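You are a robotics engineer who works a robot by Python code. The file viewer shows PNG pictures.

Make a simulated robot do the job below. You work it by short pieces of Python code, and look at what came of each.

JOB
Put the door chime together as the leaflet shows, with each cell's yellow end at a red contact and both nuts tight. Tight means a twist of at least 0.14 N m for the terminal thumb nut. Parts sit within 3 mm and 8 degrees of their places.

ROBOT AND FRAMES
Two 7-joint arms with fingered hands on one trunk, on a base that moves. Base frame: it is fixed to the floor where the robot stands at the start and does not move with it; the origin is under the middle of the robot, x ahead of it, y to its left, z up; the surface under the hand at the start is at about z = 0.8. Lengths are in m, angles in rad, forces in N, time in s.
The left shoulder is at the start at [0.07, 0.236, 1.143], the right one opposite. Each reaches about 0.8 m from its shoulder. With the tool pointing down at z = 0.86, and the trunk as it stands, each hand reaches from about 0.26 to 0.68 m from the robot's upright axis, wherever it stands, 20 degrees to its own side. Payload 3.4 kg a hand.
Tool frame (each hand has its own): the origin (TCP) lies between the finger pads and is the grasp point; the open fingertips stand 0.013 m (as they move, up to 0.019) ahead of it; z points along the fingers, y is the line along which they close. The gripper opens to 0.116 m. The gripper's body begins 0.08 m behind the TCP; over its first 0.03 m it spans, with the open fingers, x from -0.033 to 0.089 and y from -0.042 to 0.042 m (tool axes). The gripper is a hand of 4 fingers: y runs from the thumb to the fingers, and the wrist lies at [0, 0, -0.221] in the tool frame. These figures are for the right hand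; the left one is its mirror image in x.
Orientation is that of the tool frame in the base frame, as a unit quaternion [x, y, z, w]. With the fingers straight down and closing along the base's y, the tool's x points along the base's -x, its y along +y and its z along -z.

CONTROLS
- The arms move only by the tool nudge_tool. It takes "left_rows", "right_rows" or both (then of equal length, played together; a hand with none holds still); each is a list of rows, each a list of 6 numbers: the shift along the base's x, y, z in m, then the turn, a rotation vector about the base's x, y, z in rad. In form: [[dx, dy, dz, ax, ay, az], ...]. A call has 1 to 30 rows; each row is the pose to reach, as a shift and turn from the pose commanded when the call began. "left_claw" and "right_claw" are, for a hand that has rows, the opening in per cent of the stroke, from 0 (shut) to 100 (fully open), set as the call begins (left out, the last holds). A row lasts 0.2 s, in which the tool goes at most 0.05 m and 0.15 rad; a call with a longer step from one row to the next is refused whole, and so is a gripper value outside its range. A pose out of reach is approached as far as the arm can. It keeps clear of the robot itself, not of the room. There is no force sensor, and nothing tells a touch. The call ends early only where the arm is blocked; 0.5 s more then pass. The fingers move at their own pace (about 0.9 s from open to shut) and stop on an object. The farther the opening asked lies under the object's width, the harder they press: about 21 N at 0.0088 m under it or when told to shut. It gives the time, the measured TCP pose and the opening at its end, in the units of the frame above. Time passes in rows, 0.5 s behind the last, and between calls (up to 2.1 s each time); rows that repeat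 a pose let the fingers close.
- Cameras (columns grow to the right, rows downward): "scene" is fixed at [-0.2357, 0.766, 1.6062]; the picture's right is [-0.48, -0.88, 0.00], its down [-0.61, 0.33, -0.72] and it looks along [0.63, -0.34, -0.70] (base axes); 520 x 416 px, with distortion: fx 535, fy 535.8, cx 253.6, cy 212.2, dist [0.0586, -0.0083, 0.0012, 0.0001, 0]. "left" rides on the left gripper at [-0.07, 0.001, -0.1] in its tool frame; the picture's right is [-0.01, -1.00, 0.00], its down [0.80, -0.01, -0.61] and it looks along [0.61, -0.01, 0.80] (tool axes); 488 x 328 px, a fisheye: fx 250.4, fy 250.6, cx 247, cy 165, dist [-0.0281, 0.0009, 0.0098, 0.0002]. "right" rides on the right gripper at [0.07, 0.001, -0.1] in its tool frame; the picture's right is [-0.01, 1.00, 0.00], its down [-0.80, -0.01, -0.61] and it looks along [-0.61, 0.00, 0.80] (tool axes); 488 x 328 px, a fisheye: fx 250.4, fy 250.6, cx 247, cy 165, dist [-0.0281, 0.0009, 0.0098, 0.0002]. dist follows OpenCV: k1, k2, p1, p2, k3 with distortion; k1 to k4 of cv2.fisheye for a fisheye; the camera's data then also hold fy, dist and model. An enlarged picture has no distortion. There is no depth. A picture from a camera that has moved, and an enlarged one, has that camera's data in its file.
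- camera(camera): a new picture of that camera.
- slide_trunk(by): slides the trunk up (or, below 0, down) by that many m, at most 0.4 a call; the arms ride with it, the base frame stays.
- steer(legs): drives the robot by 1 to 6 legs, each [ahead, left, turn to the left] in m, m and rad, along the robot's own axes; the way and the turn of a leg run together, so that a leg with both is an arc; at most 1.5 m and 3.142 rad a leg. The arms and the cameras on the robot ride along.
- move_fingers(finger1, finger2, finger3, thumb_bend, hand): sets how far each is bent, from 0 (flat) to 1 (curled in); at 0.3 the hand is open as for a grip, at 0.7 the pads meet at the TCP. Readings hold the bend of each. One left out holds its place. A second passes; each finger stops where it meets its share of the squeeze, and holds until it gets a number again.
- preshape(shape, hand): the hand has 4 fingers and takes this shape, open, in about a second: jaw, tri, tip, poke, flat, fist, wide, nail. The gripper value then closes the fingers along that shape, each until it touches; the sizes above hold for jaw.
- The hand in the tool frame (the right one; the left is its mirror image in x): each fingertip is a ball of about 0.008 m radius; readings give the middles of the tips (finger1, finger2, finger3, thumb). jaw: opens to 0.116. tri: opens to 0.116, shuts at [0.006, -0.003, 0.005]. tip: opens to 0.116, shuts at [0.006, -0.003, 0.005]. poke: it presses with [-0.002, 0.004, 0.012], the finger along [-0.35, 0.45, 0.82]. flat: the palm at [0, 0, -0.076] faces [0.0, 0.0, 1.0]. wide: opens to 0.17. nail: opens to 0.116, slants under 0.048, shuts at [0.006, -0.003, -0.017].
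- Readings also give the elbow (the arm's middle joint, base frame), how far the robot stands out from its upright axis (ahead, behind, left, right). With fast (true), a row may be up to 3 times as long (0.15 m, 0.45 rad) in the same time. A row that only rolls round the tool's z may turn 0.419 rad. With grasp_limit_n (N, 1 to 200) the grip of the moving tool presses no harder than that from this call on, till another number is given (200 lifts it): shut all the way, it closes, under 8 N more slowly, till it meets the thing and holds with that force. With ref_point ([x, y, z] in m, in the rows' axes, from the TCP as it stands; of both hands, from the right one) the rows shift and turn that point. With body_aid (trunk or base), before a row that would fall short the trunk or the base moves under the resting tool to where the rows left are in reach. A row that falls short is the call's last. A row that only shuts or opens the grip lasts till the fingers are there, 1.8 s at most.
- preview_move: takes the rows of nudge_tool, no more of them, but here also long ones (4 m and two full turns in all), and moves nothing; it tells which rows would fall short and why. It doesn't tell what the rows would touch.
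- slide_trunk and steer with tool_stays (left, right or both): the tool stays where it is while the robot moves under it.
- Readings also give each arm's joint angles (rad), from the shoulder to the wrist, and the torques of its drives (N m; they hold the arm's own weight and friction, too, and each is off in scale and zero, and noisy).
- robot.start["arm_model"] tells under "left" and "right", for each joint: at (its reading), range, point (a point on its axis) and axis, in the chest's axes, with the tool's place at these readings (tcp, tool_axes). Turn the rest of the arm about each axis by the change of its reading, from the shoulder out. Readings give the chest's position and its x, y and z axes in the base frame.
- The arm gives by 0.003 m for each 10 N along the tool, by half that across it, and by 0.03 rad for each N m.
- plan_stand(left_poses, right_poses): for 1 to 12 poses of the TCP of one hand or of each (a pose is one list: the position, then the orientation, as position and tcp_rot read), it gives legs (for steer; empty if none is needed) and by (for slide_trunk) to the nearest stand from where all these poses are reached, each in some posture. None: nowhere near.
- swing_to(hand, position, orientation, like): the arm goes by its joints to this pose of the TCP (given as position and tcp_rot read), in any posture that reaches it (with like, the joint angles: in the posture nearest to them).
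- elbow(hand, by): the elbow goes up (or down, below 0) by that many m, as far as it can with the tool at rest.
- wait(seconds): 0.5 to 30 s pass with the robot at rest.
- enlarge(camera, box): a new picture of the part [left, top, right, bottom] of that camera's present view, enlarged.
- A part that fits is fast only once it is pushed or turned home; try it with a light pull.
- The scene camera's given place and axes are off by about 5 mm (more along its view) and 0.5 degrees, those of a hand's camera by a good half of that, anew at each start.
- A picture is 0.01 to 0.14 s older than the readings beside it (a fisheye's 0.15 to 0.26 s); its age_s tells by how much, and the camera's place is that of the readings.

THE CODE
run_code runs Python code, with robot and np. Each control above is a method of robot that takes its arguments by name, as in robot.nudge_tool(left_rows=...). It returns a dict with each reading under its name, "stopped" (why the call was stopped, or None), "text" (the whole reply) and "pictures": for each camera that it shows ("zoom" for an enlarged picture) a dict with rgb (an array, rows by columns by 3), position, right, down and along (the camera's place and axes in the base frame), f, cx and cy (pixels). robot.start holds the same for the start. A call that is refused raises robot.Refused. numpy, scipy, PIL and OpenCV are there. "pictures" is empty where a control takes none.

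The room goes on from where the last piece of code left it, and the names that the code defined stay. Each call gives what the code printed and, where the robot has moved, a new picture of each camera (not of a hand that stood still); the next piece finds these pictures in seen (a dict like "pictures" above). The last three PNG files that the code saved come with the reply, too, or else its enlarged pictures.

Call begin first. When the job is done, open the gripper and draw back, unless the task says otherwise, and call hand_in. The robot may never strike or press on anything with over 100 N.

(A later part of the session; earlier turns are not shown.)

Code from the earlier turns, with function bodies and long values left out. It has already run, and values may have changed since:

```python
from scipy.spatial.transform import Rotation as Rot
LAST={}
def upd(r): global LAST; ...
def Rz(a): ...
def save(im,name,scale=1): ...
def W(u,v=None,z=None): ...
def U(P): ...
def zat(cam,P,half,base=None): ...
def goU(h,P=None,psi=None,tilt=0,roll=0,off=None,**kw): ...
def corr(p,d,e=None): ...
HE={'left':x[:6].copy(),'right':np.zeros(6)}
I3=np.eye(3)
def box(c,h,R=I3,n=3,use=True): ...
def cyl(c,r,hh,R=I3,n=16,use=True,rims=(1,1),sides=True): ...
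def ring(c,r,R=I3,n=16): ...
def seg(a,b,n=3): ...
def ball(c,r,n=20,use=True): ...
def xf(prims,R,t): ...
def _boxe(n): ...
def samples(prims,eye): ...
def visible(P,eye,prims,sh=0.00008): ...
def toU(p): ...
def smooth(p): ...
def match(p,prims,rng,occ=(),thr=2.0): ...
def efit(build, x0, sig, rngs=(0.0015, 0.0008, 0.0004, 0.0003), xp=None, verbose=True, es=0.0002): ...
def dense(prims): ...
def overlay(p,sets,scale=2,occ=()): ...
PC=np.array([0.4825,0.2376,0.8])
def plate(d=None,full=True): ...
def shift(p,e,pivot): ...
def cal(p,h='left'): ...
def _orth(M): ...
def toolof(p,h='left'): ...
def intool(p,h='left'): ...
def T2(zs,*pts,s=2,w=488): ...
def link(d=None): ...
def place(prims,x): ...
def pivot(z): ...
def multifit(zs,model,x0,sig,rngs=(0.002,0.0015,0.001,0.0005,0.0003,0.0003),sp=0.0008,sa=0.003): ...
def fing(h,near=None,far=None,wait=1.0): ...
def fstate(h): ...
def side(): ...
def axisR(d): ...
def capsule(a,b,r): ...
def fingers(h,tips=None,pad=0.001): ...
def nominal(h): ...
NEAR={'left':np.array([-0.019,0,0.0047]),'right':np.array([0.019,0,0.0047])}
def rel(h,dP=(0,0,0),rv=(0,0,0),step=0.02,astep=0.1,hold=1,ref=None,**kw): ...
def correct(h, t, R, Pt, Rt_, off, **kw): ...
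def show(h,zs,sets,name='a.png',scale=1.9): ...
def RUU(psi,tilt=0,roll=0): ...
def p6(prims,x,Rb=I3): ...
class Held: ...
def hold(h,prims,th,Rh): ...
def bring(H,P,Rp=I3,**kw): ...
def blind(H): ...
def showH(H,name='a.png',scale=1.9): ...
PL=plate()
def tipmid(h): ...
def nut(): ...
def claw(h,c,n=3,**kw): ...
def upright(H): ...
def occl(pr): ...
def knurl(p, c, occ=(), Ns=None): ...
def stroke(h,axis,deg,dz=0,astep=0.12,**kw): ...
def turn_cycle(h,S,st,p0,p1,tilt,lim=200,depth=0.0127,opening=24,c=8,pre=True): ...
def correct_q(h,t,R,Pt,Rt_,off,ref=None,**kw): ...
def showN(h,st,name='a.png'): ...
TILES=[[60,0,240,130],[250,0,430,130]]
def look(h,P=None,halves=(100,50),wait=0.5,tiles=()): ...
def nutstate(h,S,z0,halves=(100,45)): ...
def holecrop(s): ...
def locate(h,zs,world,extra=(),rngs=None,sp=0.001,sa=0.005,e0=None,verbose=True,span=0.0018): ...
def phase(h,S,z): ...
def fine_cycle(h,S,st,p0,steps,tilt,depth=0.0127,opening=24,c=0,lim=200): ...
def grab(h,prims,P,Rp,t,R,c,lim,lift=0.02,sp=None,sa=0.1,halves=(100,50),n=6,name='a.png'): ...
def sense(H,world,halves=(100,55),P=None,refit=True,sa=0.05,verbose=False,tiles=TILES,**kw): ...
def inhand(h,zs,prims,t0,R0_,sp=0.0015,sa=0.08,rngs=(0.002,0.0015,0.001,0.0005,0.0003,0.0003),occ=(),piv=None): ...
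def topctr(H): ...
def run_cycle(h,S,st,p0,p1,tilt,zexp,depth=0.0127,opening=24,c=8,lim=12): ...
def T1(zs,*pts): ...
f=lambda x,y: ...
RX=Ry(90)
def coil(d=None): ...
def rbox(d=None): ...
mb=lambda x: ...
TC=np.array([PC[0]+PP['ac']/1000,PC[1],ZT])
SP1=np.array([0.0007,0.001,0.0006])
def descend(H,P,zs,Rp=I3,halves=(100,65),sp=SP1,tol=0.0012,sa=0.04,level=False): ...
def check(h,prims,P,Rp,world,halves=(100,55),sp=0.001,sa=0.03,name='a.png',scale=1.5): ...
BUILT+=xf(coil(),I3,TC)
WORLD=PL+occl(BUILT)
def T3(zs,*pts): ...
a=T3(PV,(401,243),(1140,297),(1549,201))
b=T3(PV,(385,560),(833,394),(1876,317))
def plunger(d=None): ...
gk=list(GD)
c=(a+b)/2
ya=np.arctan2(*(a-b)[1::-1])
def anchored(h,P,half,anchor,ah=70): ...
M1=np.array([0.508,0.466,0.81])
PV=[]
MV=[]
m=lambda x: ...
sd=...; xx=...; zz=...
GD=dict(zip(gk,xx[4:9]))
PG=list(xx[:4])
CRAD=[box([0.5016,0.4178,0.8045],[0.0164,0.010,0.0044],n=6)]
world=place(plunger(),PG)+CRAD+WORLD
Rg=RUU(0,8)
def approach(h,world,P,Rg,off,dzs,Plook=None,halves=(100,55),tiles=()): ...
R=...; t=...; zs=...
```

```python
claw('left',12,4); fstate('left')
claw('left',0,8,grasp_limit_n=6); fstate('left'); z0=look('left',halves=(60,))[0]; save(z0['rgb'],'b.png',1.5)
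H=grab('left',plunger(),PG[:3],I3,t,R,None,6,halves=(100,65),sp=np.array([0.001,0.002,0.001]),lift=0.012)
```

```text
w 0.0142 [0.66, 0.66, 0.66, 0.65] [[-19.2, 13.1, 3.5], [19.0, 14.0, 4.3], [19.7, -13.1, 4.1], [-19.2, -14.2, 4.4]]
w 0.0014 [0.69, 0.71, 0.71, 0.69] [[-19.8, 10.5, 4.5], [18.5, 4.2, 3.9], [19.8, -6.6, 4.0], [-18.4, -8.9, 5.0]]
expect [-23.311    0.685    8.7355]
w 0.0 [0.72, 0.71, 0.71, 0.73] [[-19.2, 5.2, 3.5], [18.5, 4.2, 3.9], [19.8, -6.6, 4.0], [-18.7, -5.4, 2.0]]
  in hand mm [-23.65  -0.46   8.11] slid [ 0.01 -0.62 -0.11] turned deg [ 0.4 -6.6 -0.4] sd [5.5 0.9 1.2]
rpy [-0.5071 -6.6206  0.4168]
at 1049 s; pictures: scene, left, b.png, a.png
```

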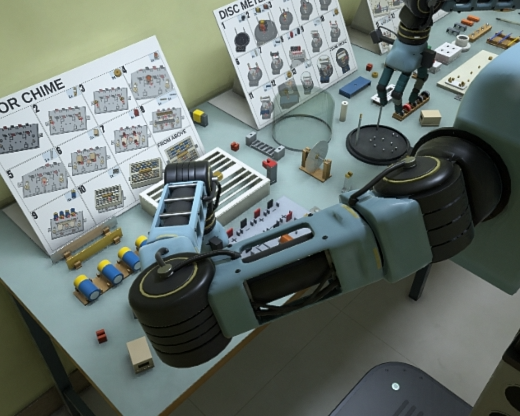

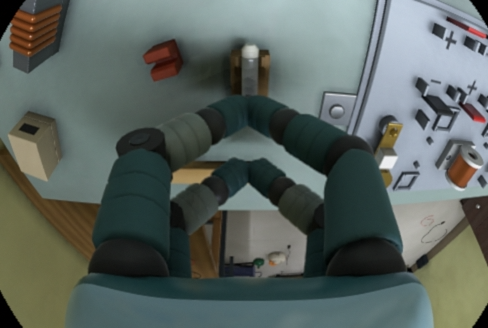

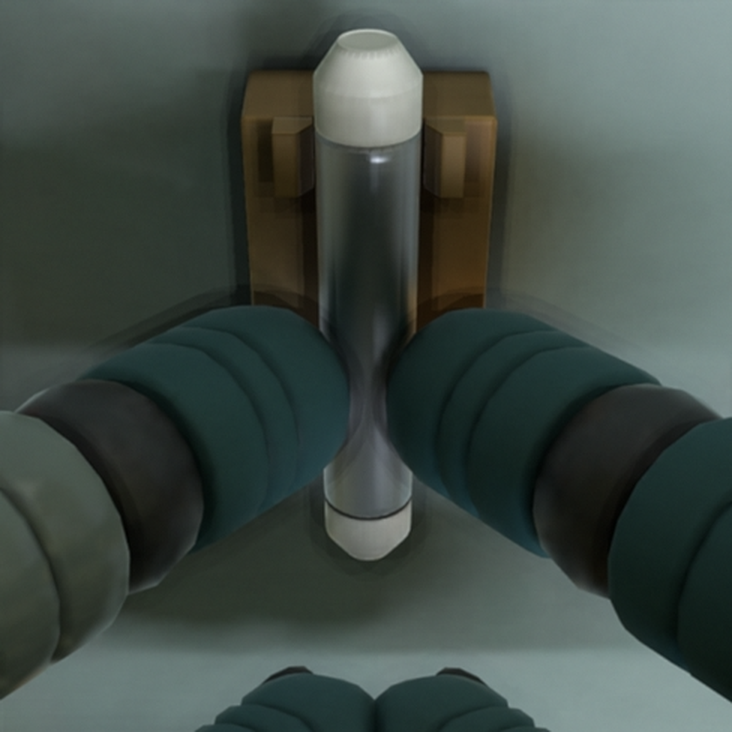

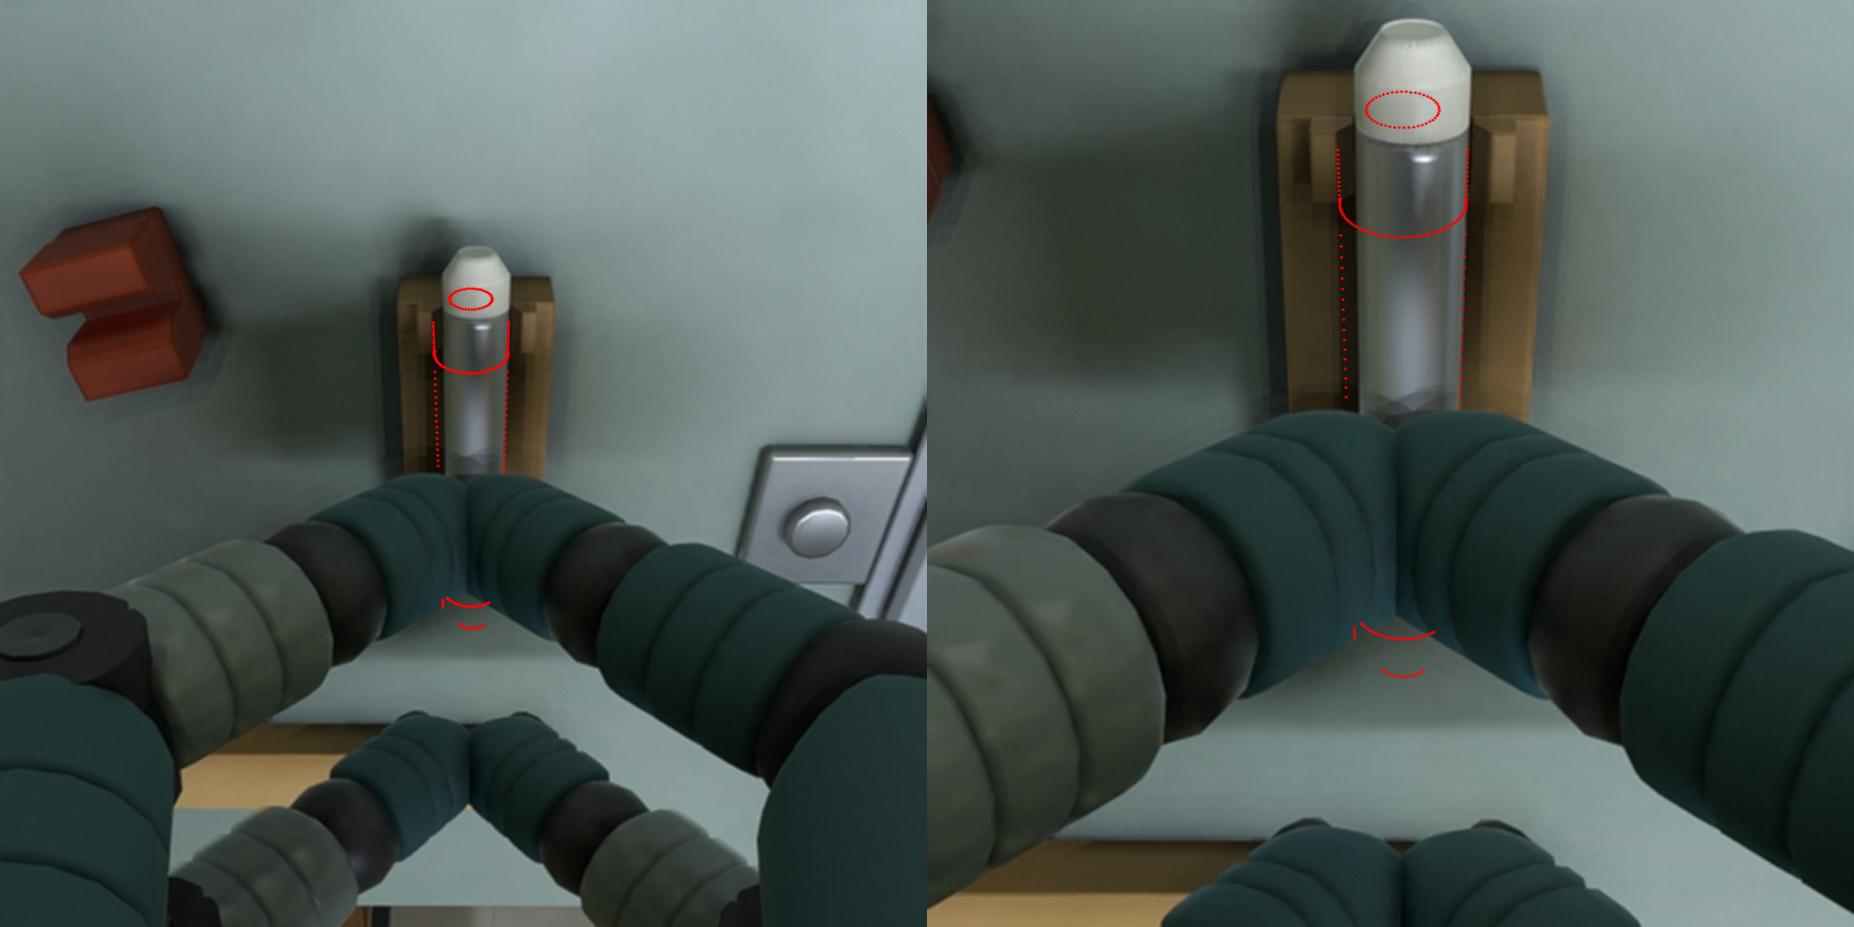

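```python
claw('left',14,4)
def refit(h,P,prims,x0,world,sig=(0.002,0.002,0.0003,0.03),halves=(100,60),tiles=TILES[1:],rngs=(0.002,0.0015,0.001,0.0005,0.0003)):
    zs=look(h,P,halves,tiles=tiles); zs,t,R=locate(h,zs,world+occl(place(prims,x0)),verbose=False); zs=zs[len(tiles):]; oc=xf(fingers(h),R,t)+occl(world)
    x,sd=efit(lambda x:[(z,place(prims,x),oc) for z in zs],x0,sig,rngs); print('refit',x[:3]*1000,np.degrees(x[3])); return list(x),zs,t,R
PG,zs,t,R=refit('left',PG[:3],plunger(),PG,CRAD+WORLD)
world=place(plunger(),PG)+CRAD+WORLD
zs,t,R=approach('left',world,[PG[0]+0.0052,PG[1],0.8177],Rg,NEAR['left'],[0.005,0.0015,0,None],halves=(100,60),tiles=TILES[1:])
claw('left',0,8,grasp_limit_n=2); fstate('left'); z0=look('left',PG[:3],halves=(70,))[0]
rel('left',[-0.009,0,0],step=0.002); fstate('left'); z1=look('left',PG[:3],halves=(70,))[0]
save(np.hstack([z0['rgb'],z1['rgb']]),'a.png',1.6)
```

```text
efit n 164 med mm 0.064
refit [502.0132 417.7736 813.583 ] -0.05122975363268392
  cam shift mm [ 1.4  0.3 -1.8] deg [-0.11 -0.1  -0.01] sd [0.07 0.03 0.13] score/pt 7.11 n 421
  move mm [ 8.65 -1.11 -8.26] deg [0.28 0.31 0.21]
  move mm [-0.58  0.62 -2.59] deg [-0.43 -0.21  0.15]
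  move mm [-0.12  0.48 -1.68] deg [-0.12  0.06 -0.34]
AT [0.32 0.08 0.22] [ 0.1  0.1 -0.2]
w 0.0002 [0.69, 0.71, 0.71, 0.7] [[-18.9, 10.3, 5.2], [19.6, 6.5, 3.9], [18.9, -7.2, 4.2], [-19.5, -9.4, 4.8]]
w 0.0001 [0.69, 0.71, 0.71, 0.7] [[-19.3, 9.8, 3.7], [19.6, 6.5, 3.9], [18.9, -7.2, 4.2], [-18.9, -9.9, 5.6]]
at 1060 s; pictures: scene, left, a.png
```

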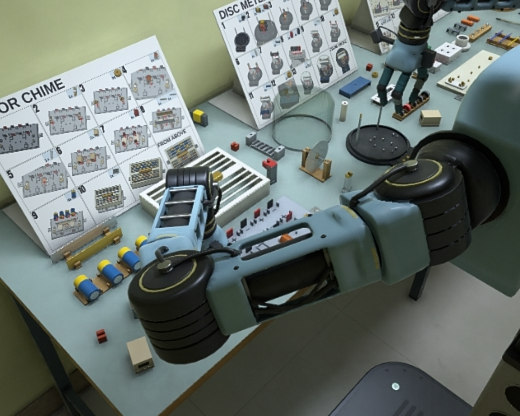

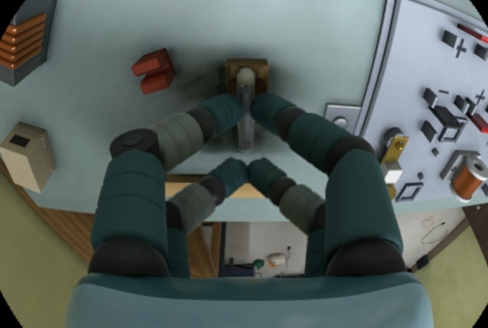

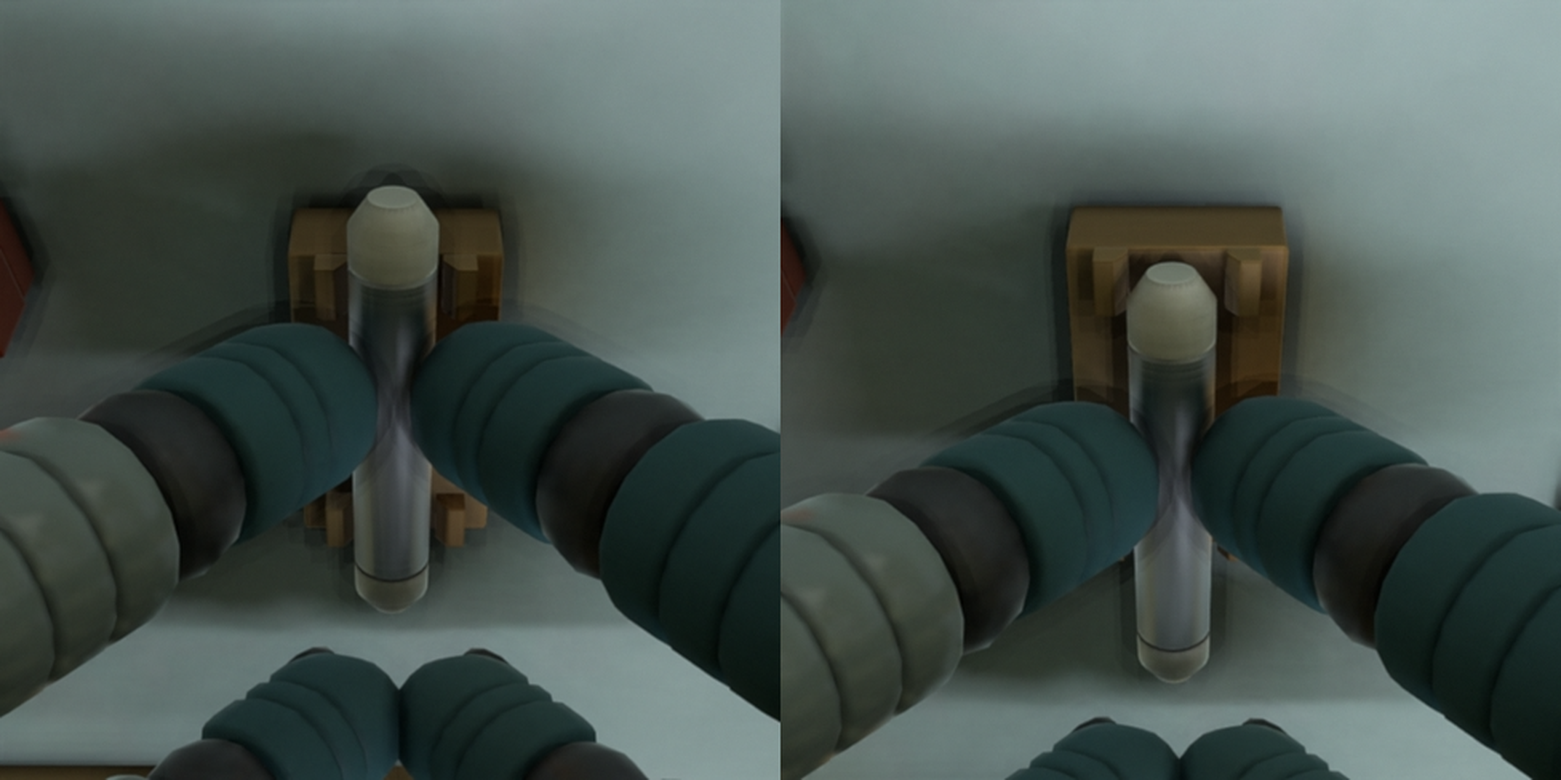

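```python
claw('left',14,4); rel('left',[0.004,0,0]); claw('left',0,8,grasp_limit_n=2); rel('left',[-0.003,0,0],step=0.0015); claw('left',14,4)
rel('left',[0,0,0.008]); PG[0]-=0.012
PG,zs,t,R=refit('left',PG[:3],plunger(),PG,CRAD+WORLD,sig=(0.003,0.002,0.0002,0.03),rngs=(0.003,0.002,0.001,0.0005,0.0003))
world=place(plunger(),PG)+CRAD+WORLD
GP=[0.5016-0.0164-0.0075,PG[1],0.8131+0.0005]; print(GP,GP[0]-PG[0])
correct('left',t,R,np.array(GP)+[0,0,0.012],Rg,NEAR['left'])
zs,t,R=approach('left',world,GP,Rg,NEAR['left'],[0.006,0.0015,0,None],halves=(100,70),tiles=TILES[1:],Plook=PG[:3]); fstate('left')
show('left',zs,[(world,(255,0,0))],'b.png',1.5)
```

```text
efit n 160 med mm 0.037
refit [491.136  418.5394 813.5368] 0.22807823271416203
[0.4777, np.float64(0.4185393820219623), 0.8136] -0.013435976204800859
  move mm [-21.23  -0.19   0.52] deg [0.01 0.05 0.09]
  cam shift mm [-0.1 -0.2 -0.5] deg [0.25 0.06 0.04] sd [0.05 0.03 0.12] score/pt 7.30 n 393
  move mm [-0.5   1.2  -6.82] deg [-0.23  0.01  0.16]
  move mm [-0.17 -0.05 -3.95] deg [ 0.16 -0.44 -0.36]
  move mm [-0.57 -0.7  -2.2 ] deg [0.64 0.22 0.19]
AT [-0.12 -0.48 -0.44] [ 0.5 -0.2 -0.1]
w 0.0163 [0.64, 0.65, 0.65, 0.65] [[-18.6, 15.6, 4.9], [18.8, 16.4, 4.0], [19.5, -15.6, 3.7], [-19.4, -16.0, 4.8]]
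at 1072 s; pictures: scene, left, b.png
```

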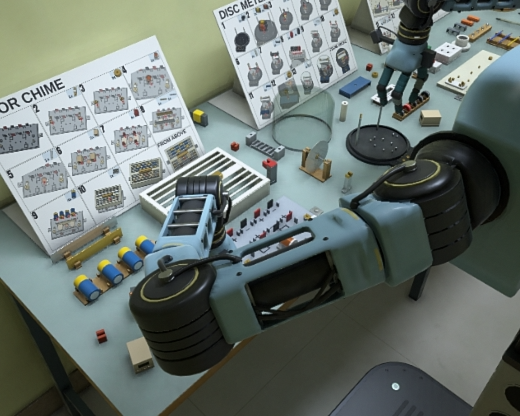

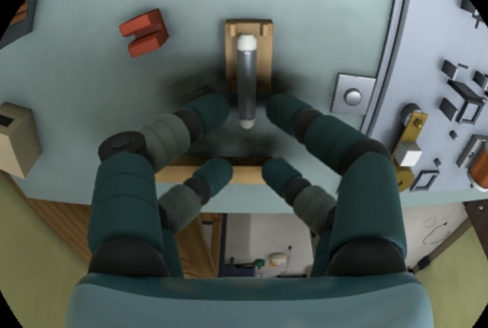

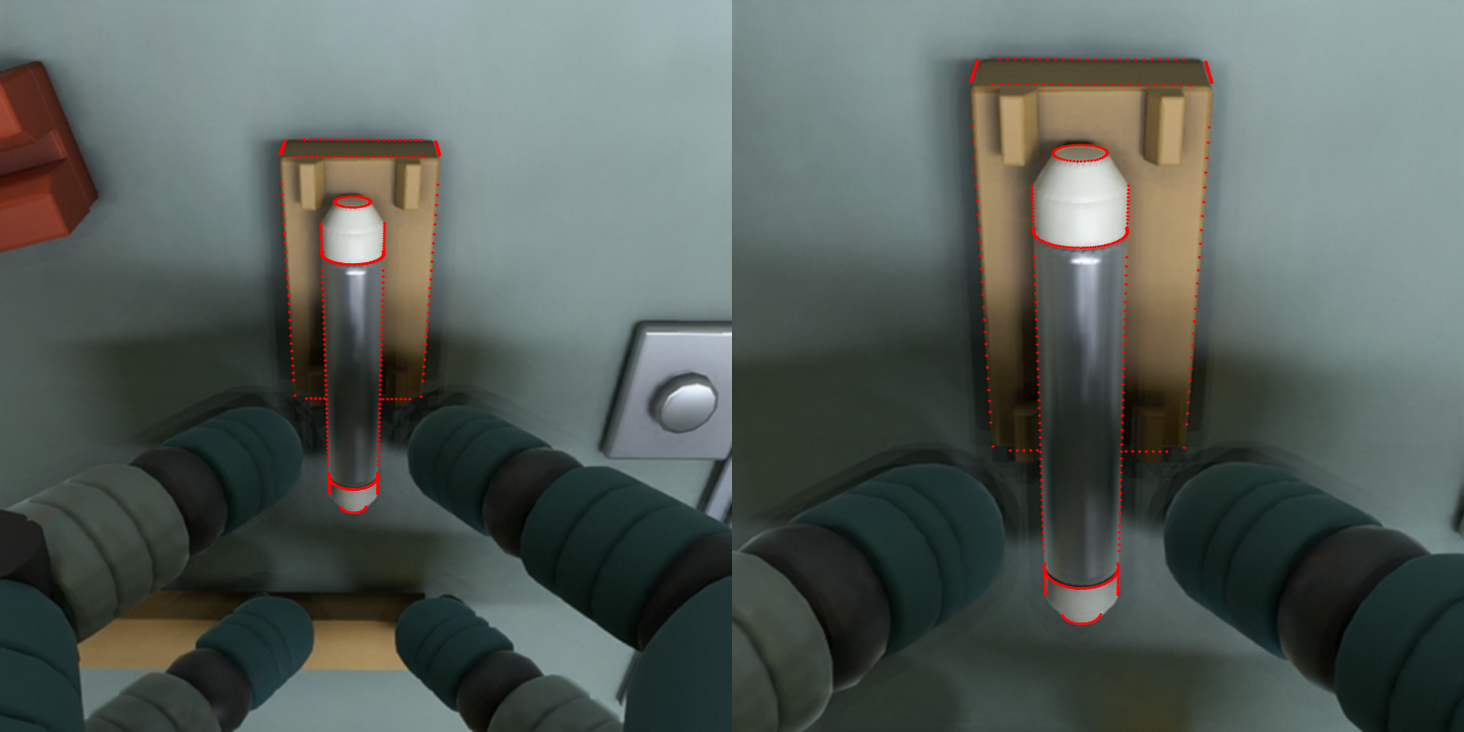

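```python
H=grab('left',plunger(),PG[:3],Rz(np.degrees(PG[3])),t,R,0,8,halves=(100,80),sp=np.array([0.001,0.002,0.0006]),lift=0.008,n=8)
upd(robot.wait(seconds=4)); sense(H,CRAD+WORLD,sp=SP1,sa=0.1,halves=(100,85),tiles=TILES[1:]); fstate('left'); showH(H,scale=1.5)
```

```text
expect [-32.3776   0.5046   2.4807]
w 0.0014 [0.68, 0.71, 0.71, 0.7] [[-19.6, 10.3, 3.8], [19.2, 5.3, 4.2], [19.0, -5.7, 3.7], [-18.8, -8.1, 5.0]]
w 0.0014 [0.68, 0.71, 0.71, 0.7] [[-19.6, 10.3, 3.8], [19.2, 5.3, 4.2], [19.0, -5.7, 3.7], [-18.8, -8.1, 5.0]]
  in hand mm [-32.33   1.33   2.43] slid [ 0.11  0.48 -0.33] turned deg [ 0.1  1.2 -0.1] sd [5.7 0.4 0.7]
rpy [-0.3876  1.1312  0.2865]
  in hand mm [-32.35   1.33   2.36] slid [-0.02 -0.   -0.06] turned deg [ 0. -0. -0.] sd [5.6 0.4 0.7]
PART at [490.95 420.05 821.27] rpy [-0.4  1.2  0.3]
w 0.0014 [0.68, 0.71, 0.71, 0.7] [[-19.6, 10.3, 3.8], [19.2, 5.3, 4.2], [19.0, -5.7, 3.7], [-18.8, -8.1, 5.0]]
at 1080 s; pictures: scene, left, a.png
```

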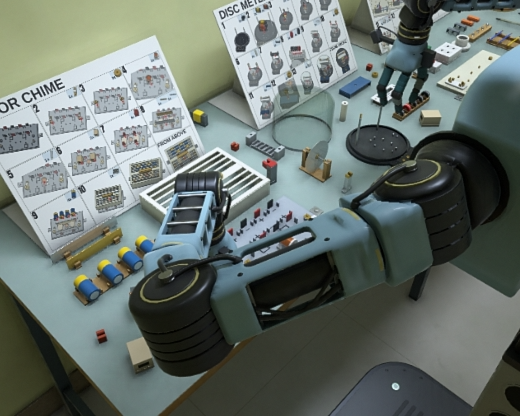

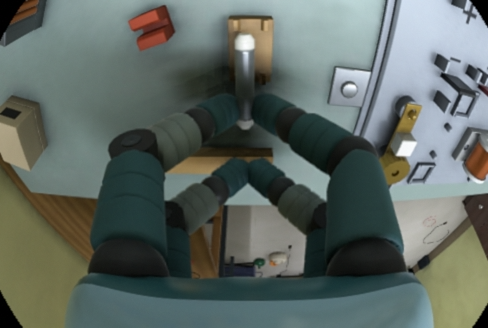

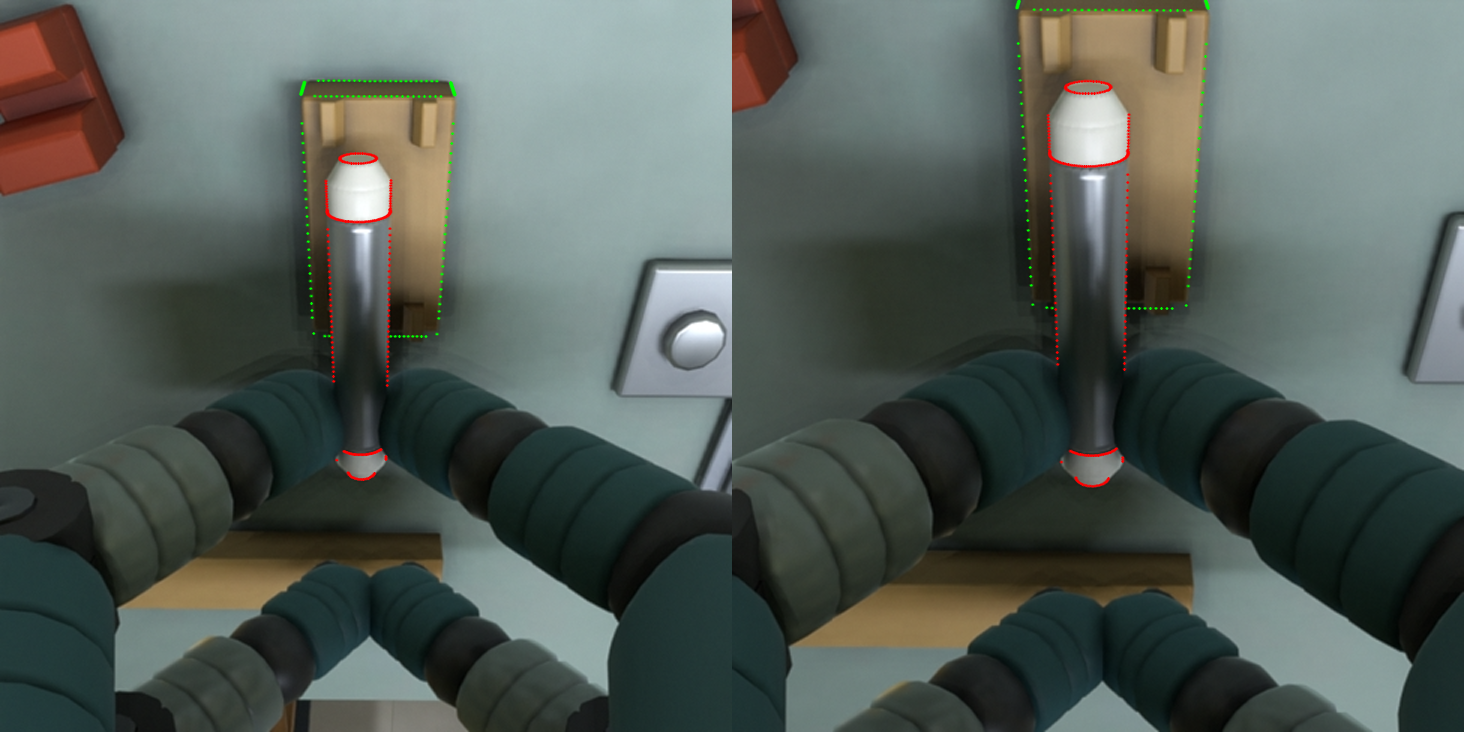

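```python
AX=np.array([TC[0]+0.0001,TC[1],0.8247])
bring(H,[0.49,0.418,0.86],step=0.01); blind(H); bring(H,AX+[-0.046,0,0.035],step=0.015); print(LAST['left_joint angles'])
WC=PL+occl(BUILT[:-len(coil())])+xf(coil(),I3,TC+[0.0001,0,0.0002])
sense(H,WC,sp=SP1,sa=0.1,halves=(100,85),verbose=True)
bring(H,AX+[-0.046,0,0.006],step=0.008); sense(H,WC,sp=SP1,sa=0.05,halves=(100,85))
bring(H,AX+[-0.043,0,0.0003],step=0.004); sense(H,WC,sp=SP1,sa=0.05,halves=(100,85)); print(AX); showH(H,scale=1.5)
```

```text
move mm [-0.95 -2.05 38.73] deg [ 0.36 -1.19 -0.31]
  move mm [ -82.13 -181.3    -0.82] deg [-0.15 -0.16 -0.23]
[1.121, 0.733, -1.56, 2.272, -1.901, 1.581, -0.033]
  in hand mm [-32.23   1.43   3.15] slid [0.22 0.04 0.34] turned deg [ 0.   1.9 -0.3] sd [5.6 0.5 0.6]
  cam shift mm [ 0.3  0.9 -0. ] deg [-0.02  0.19  0.16] sd [0.05 0.09 0.08] score/pt 7.22 n 382
PART at [406.62 235.34 857.96] rpy [0.  2.  0.7]
  move mm [  1.2    2.26 -27.26] deg [-0.02 -1.99 -0.67]
  in hand mm [-32.17   1.42   3.36] slid [ 0.08 -0.01  0.1 ] turned deg [-0.   0.5  0. ] sd [2.8 0.4 0.3]
PART at [408.23 238.21 831.14] rpy [-0.   0.7 -0.5]
  move mm [ 2.59 -0.61 -6.14] deg [ 0.02 -0.7   0.5 ]
  in hand mm [-32.12   1.41   3.49] slid [ 0.05 -0.    0.09] turned deg [-0.   0.2  0. ] sd [2.9 0.4 0.3]
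PART at [410.35 236.52 825.42] rpy [ 0.   0.2 -0. ]
[0.4538 0.2376 0.8247]
at 1088 s; pictures: scene, left, a.png
```

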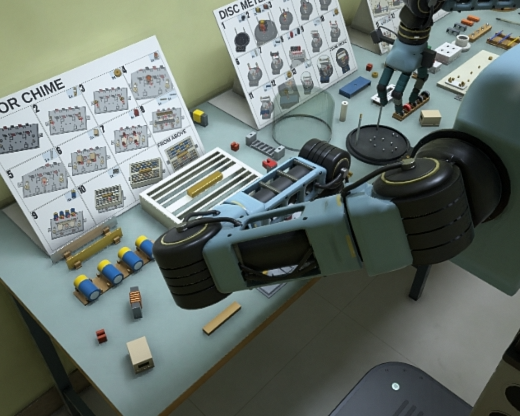

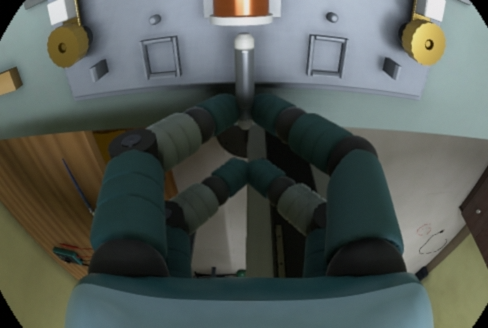

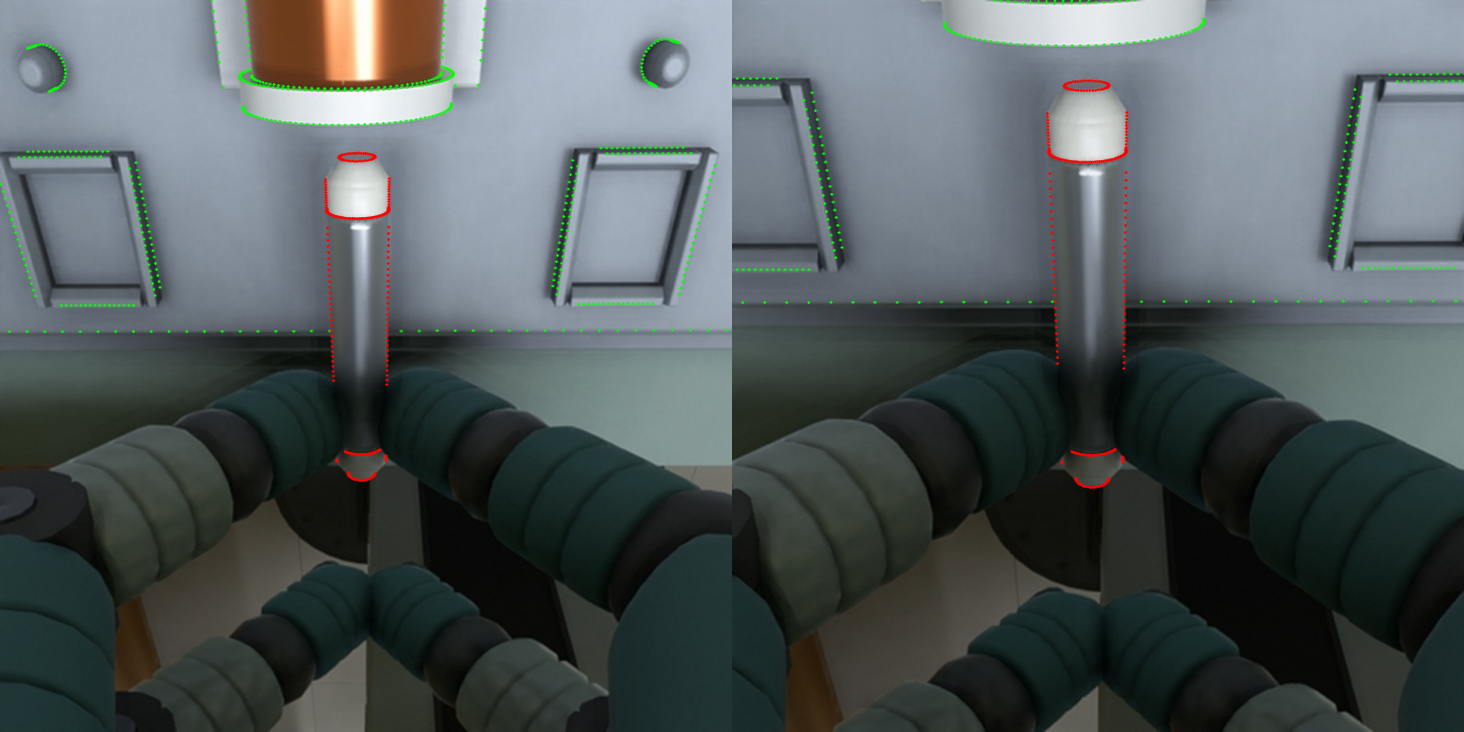

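```python
upd(robot.preshape(shape='wide',hand='right')); claw('right',100,3)
goU('right',[0.44,0.0,0.97],90,-20); r=goU('right',[0.42,0.09,0.90],90,-35,step=0.02,hold=2); print(r['right_joint angles'])
def stereo(H,world,o='right',P=None,half=45,anchor=None,sp=0.001,sa=0.08,name='a.png',halves=(100,85)):
    zs=look(H.h,None,halves,tiles=TILES); zs,t,R=locate(H.h,zs,world,extra=xf(H.prims,H.Rh,H.th),verbose=False,sa=0.007); zs=zs[2:]
    P0=t+R@H.th; R0_=R@H.Rh; F=xf(fingers(H.h,pad=0),R,t)
    b=corr(nominal(o),HE[o]); za=cal(zat(o,W(anchor if anchor is not None else PC),85,b),o); zo=cal(zat(o,W(P0 if P is None else P),half,b),o)
    q,t2,R2=locate(o,[za,zo],world+F+occl(xf(H.prims,R0_,P0)),sa=0.007); zo=q[1]
    oc=F+occl(world)
    x,sd=efit(lambda x:[(z,p6(H.prims,x,R0_),oc) for z in zs+[zo]],np.r_[P0,0,0,0],np.r_[np.ones(3)*sp,np.ones(3)*sa],rngs=(0.0025,0.002,0.001,0.0005,0.0003))
    H.P=x[:3]; H.Rp=Rot.from_rotvec(x[3:]).as_matrix()@R0_; H.t,H.R=t,R; H.th=R.T@(H.P-t); H.Rh=R.T@H.Rp; H.zs=zs; H.world=world
    print('STEREO at',(H.P*1000).round(2),'rpy',Rot.from_matrix(H.Rp).as_euler('xyz',degrees=True).round(1),'th',(H.th*1000).round(2))
    sets=[(world,(0,255,0)),(xf(H.prims,H.Rp,H.P),(255,0,0))]
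    if name: save(np.hstack([overlay(zs[-1],sets,1.7,F),overlay(zo,sets,1.7,F)]),name)
stereo(H,WC,P=AX+[-0.025,0,0])
```

```text
go err mm [2.6 0.8 1.7] deg [ 0.1 -0.1 -0.6]
[1.11, 1.023, -1.529, 2.3, -1.789, 0.883, 1.22]
  cam shift mm [-1.9 -1.5 -0.5] deg [ 0.31 -0.01  0.06] sd [0.07 0.09 0.1 ] score/pt 6.95 n 1255
efit n 161 med mm 0.060
STEREO at [410.6  236.83 825.94] rpy [-0.  -0.3 -0. ] th [-32.31   1.41   2.96]
at 1097 s; pictures: scene, right, a.png
```

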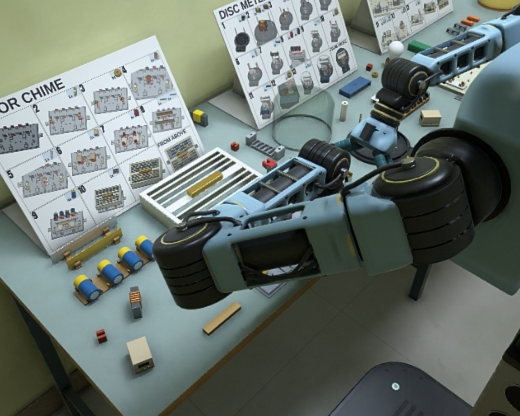

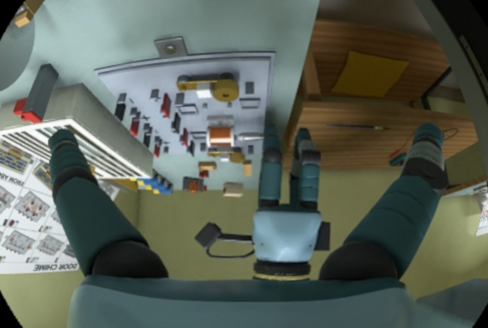

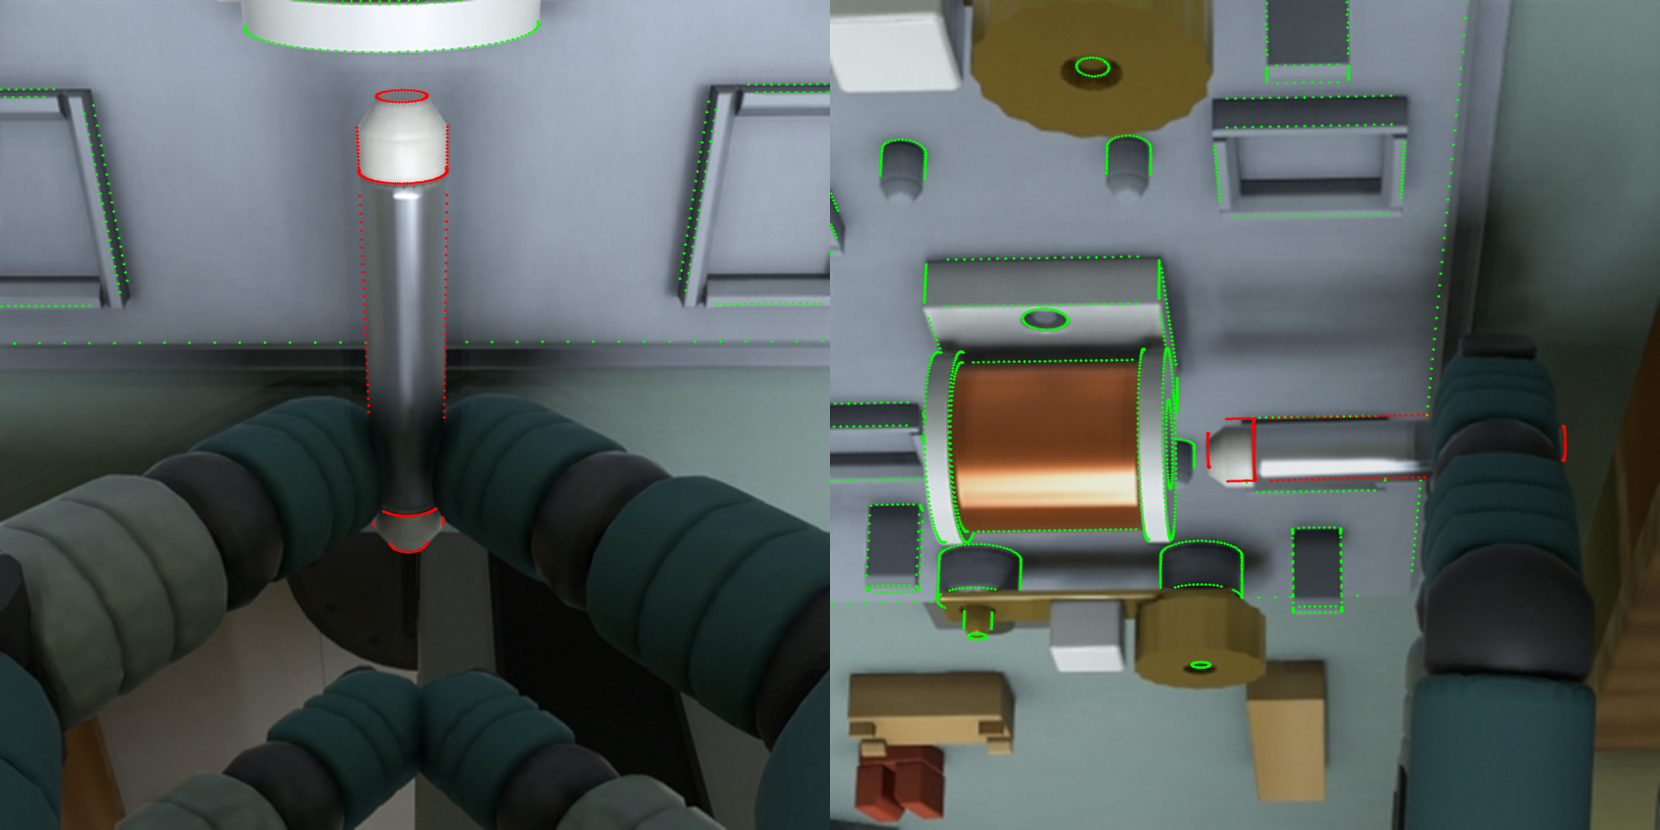

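```python
H.th[2]-=0.0008; H.th[0]-=0.0004
rel('left',[0.003,0.0008,-0.002],step=0.002); stereo(H,WC,P=AX+[-0.025,0,0],sp=0.0005,name='a.png')
d=AX+[-0.033,0,0]-H.P; print(d); rel('left',d,step=0.0015); stereo(H,WC,P=AX+[-0.02,0,0],sp=0.0005,name='b.png')
```

```text
cam shift mm [-1.7 -1.5 -0.6] deg [0.33 0.01 0.07] sd [0.07 0.09 0.11] score/pt 6.94 n 1241
efit n 161 med mm 0.050
STEREO at [413.02 237.82 824.27] rpy [ 0.1 -1.  -0. ] th [-32.56   1.41   2.27]
[ 0.0078 -0.0002  0.0004]
  cam shift mm [-1.8 -1.5 -0.5] deg [ 0.28 -0.02  0.06] sd [0.07 0.1  0.11] score/pt 6.99 n 1212
efit n 88 med mm 0.034
STEREO at [421.23 238.38 824.79] rpy [ 0.  -0.9 -0.8] th [-32.61   1.22   2.26]
at 1100 s; pictures: scene, left, a.png, b.png
```

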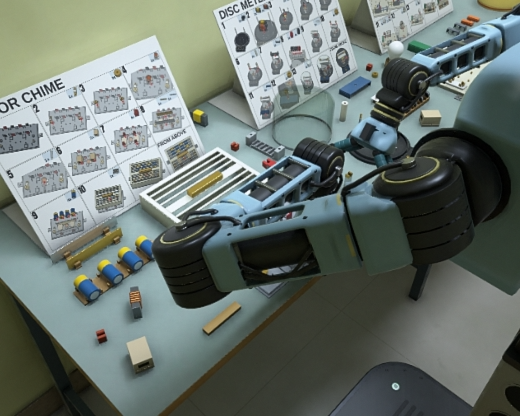

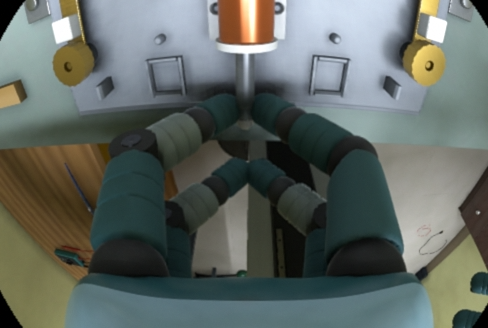

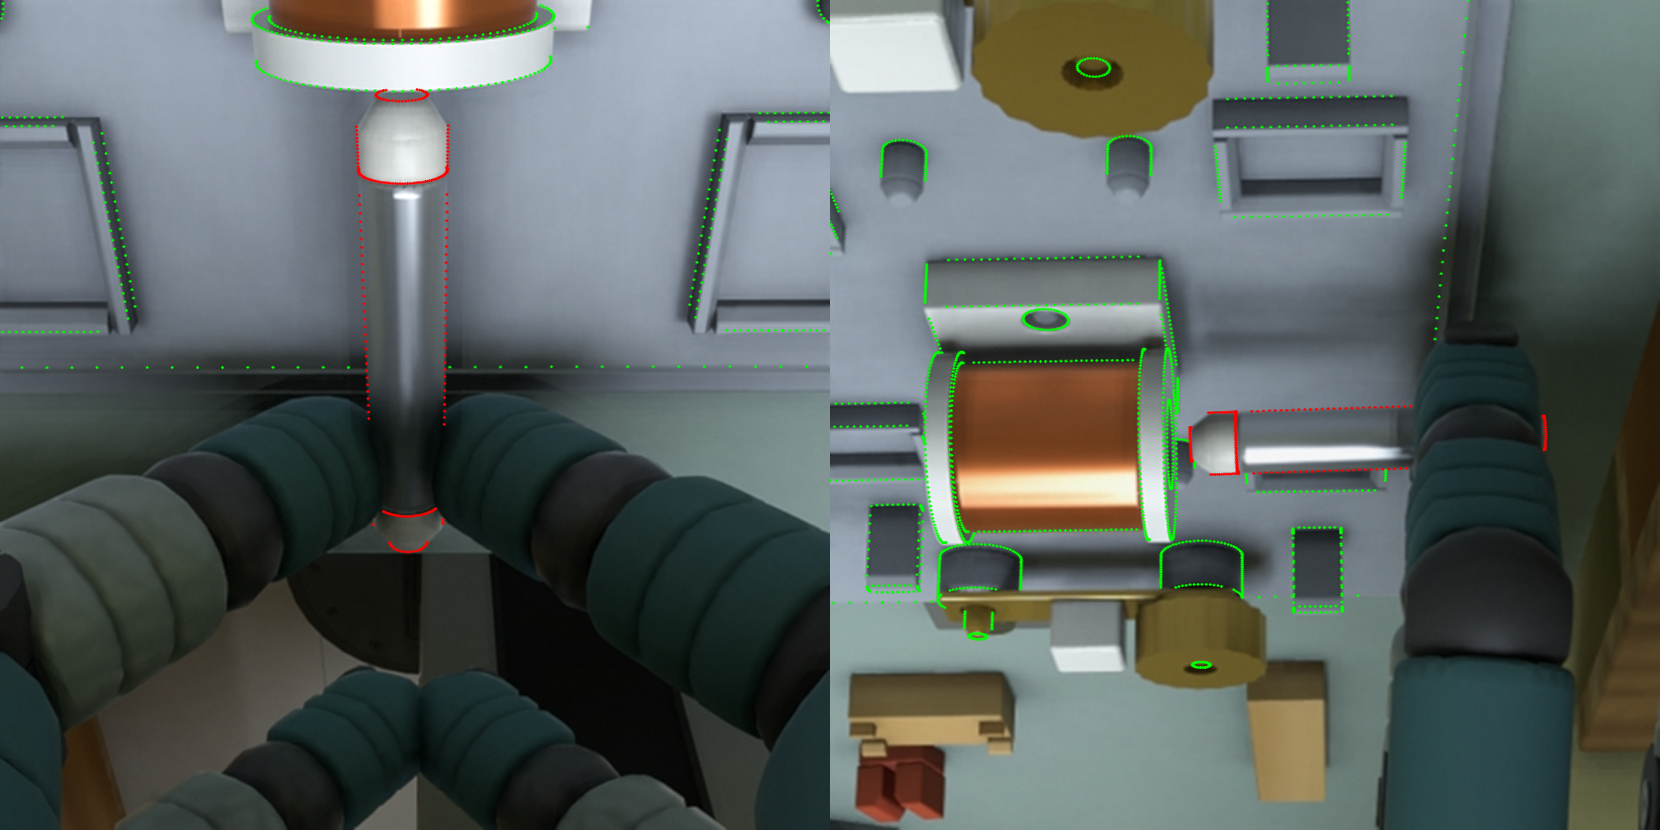

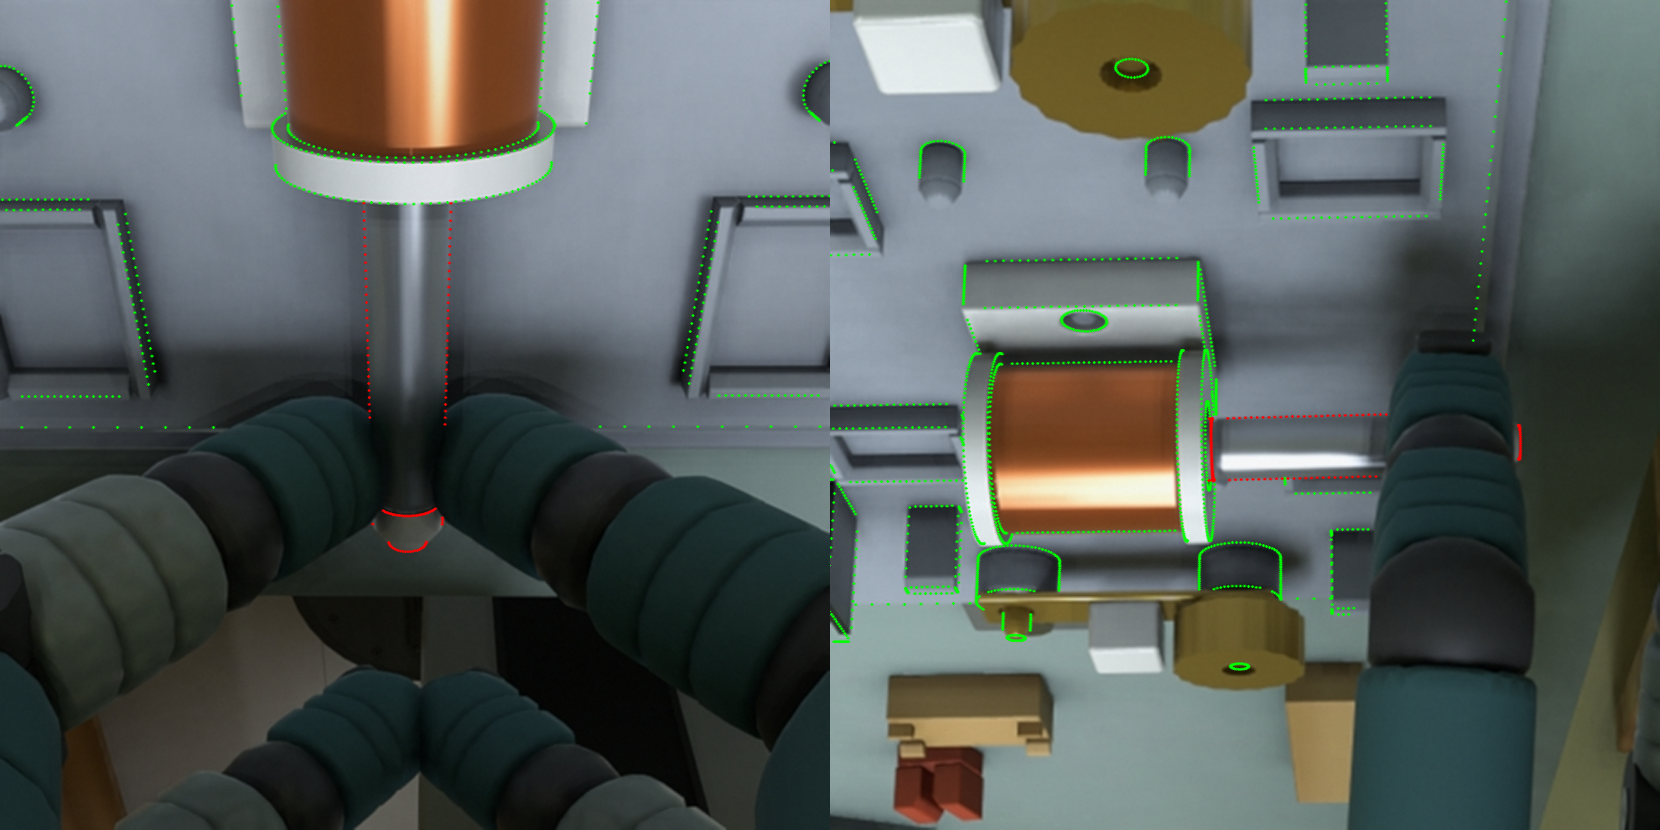

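```python
for du in (-0.024,-0.017,-0.0115):
    d=AX+[du,0,0]-H.P; print(d*1000); rel('left',d,step=0.0015); stereo(H,WC,P=AX+[-0.015,0,0],sp=0.0005,sa=0.03,name='a.png')
    if H.P[0]<AX[0]+du-0.0025: break
```

```text
[ 8.5916 -0.7789 -0.0904]
  cam shift mm [-1.7 -1.7 -0.3] deg [0.27 0.02 0.08] sd [0.07 0.1  0.11] score/pt 6.97 n 1211
efit n 58 med mm 0.038
STEREO at [430.93 237.68 824.07] rpy [ 0.  -1.8 -0.2] th [-32.64   1.38   1.94]
[ 5.8886 -0.078   0.6297]
  cam shift mm [-1.7 -1.5 -0.3] deg [0.27 0.01 0.08] sd [0.08 0.11 0.11] score/pt 6.90 n 1191
efit n 48 med mm 0.027
STEREO at [436.05 237.77 824.61] rpy [ 0.  -1.5  0.1] th [-32.68   1.44   1.99]
[ 6.2687 -0.1678  0.0902]
  cam shift mm [-1.8 -1.7 -0.2] deg [ 0.25 -0.    0.06] sd [0.07 0.09 0.11] score/pt 6.94 n 1169
efit n 41 med mm 0.026
STEREO at [443.1  237.56 824.79] rpy [-0.  -1.4  0.2] th [-32.66   1.44   2.1 ]
at 1105 s; pictures: scene, left, a.png
```

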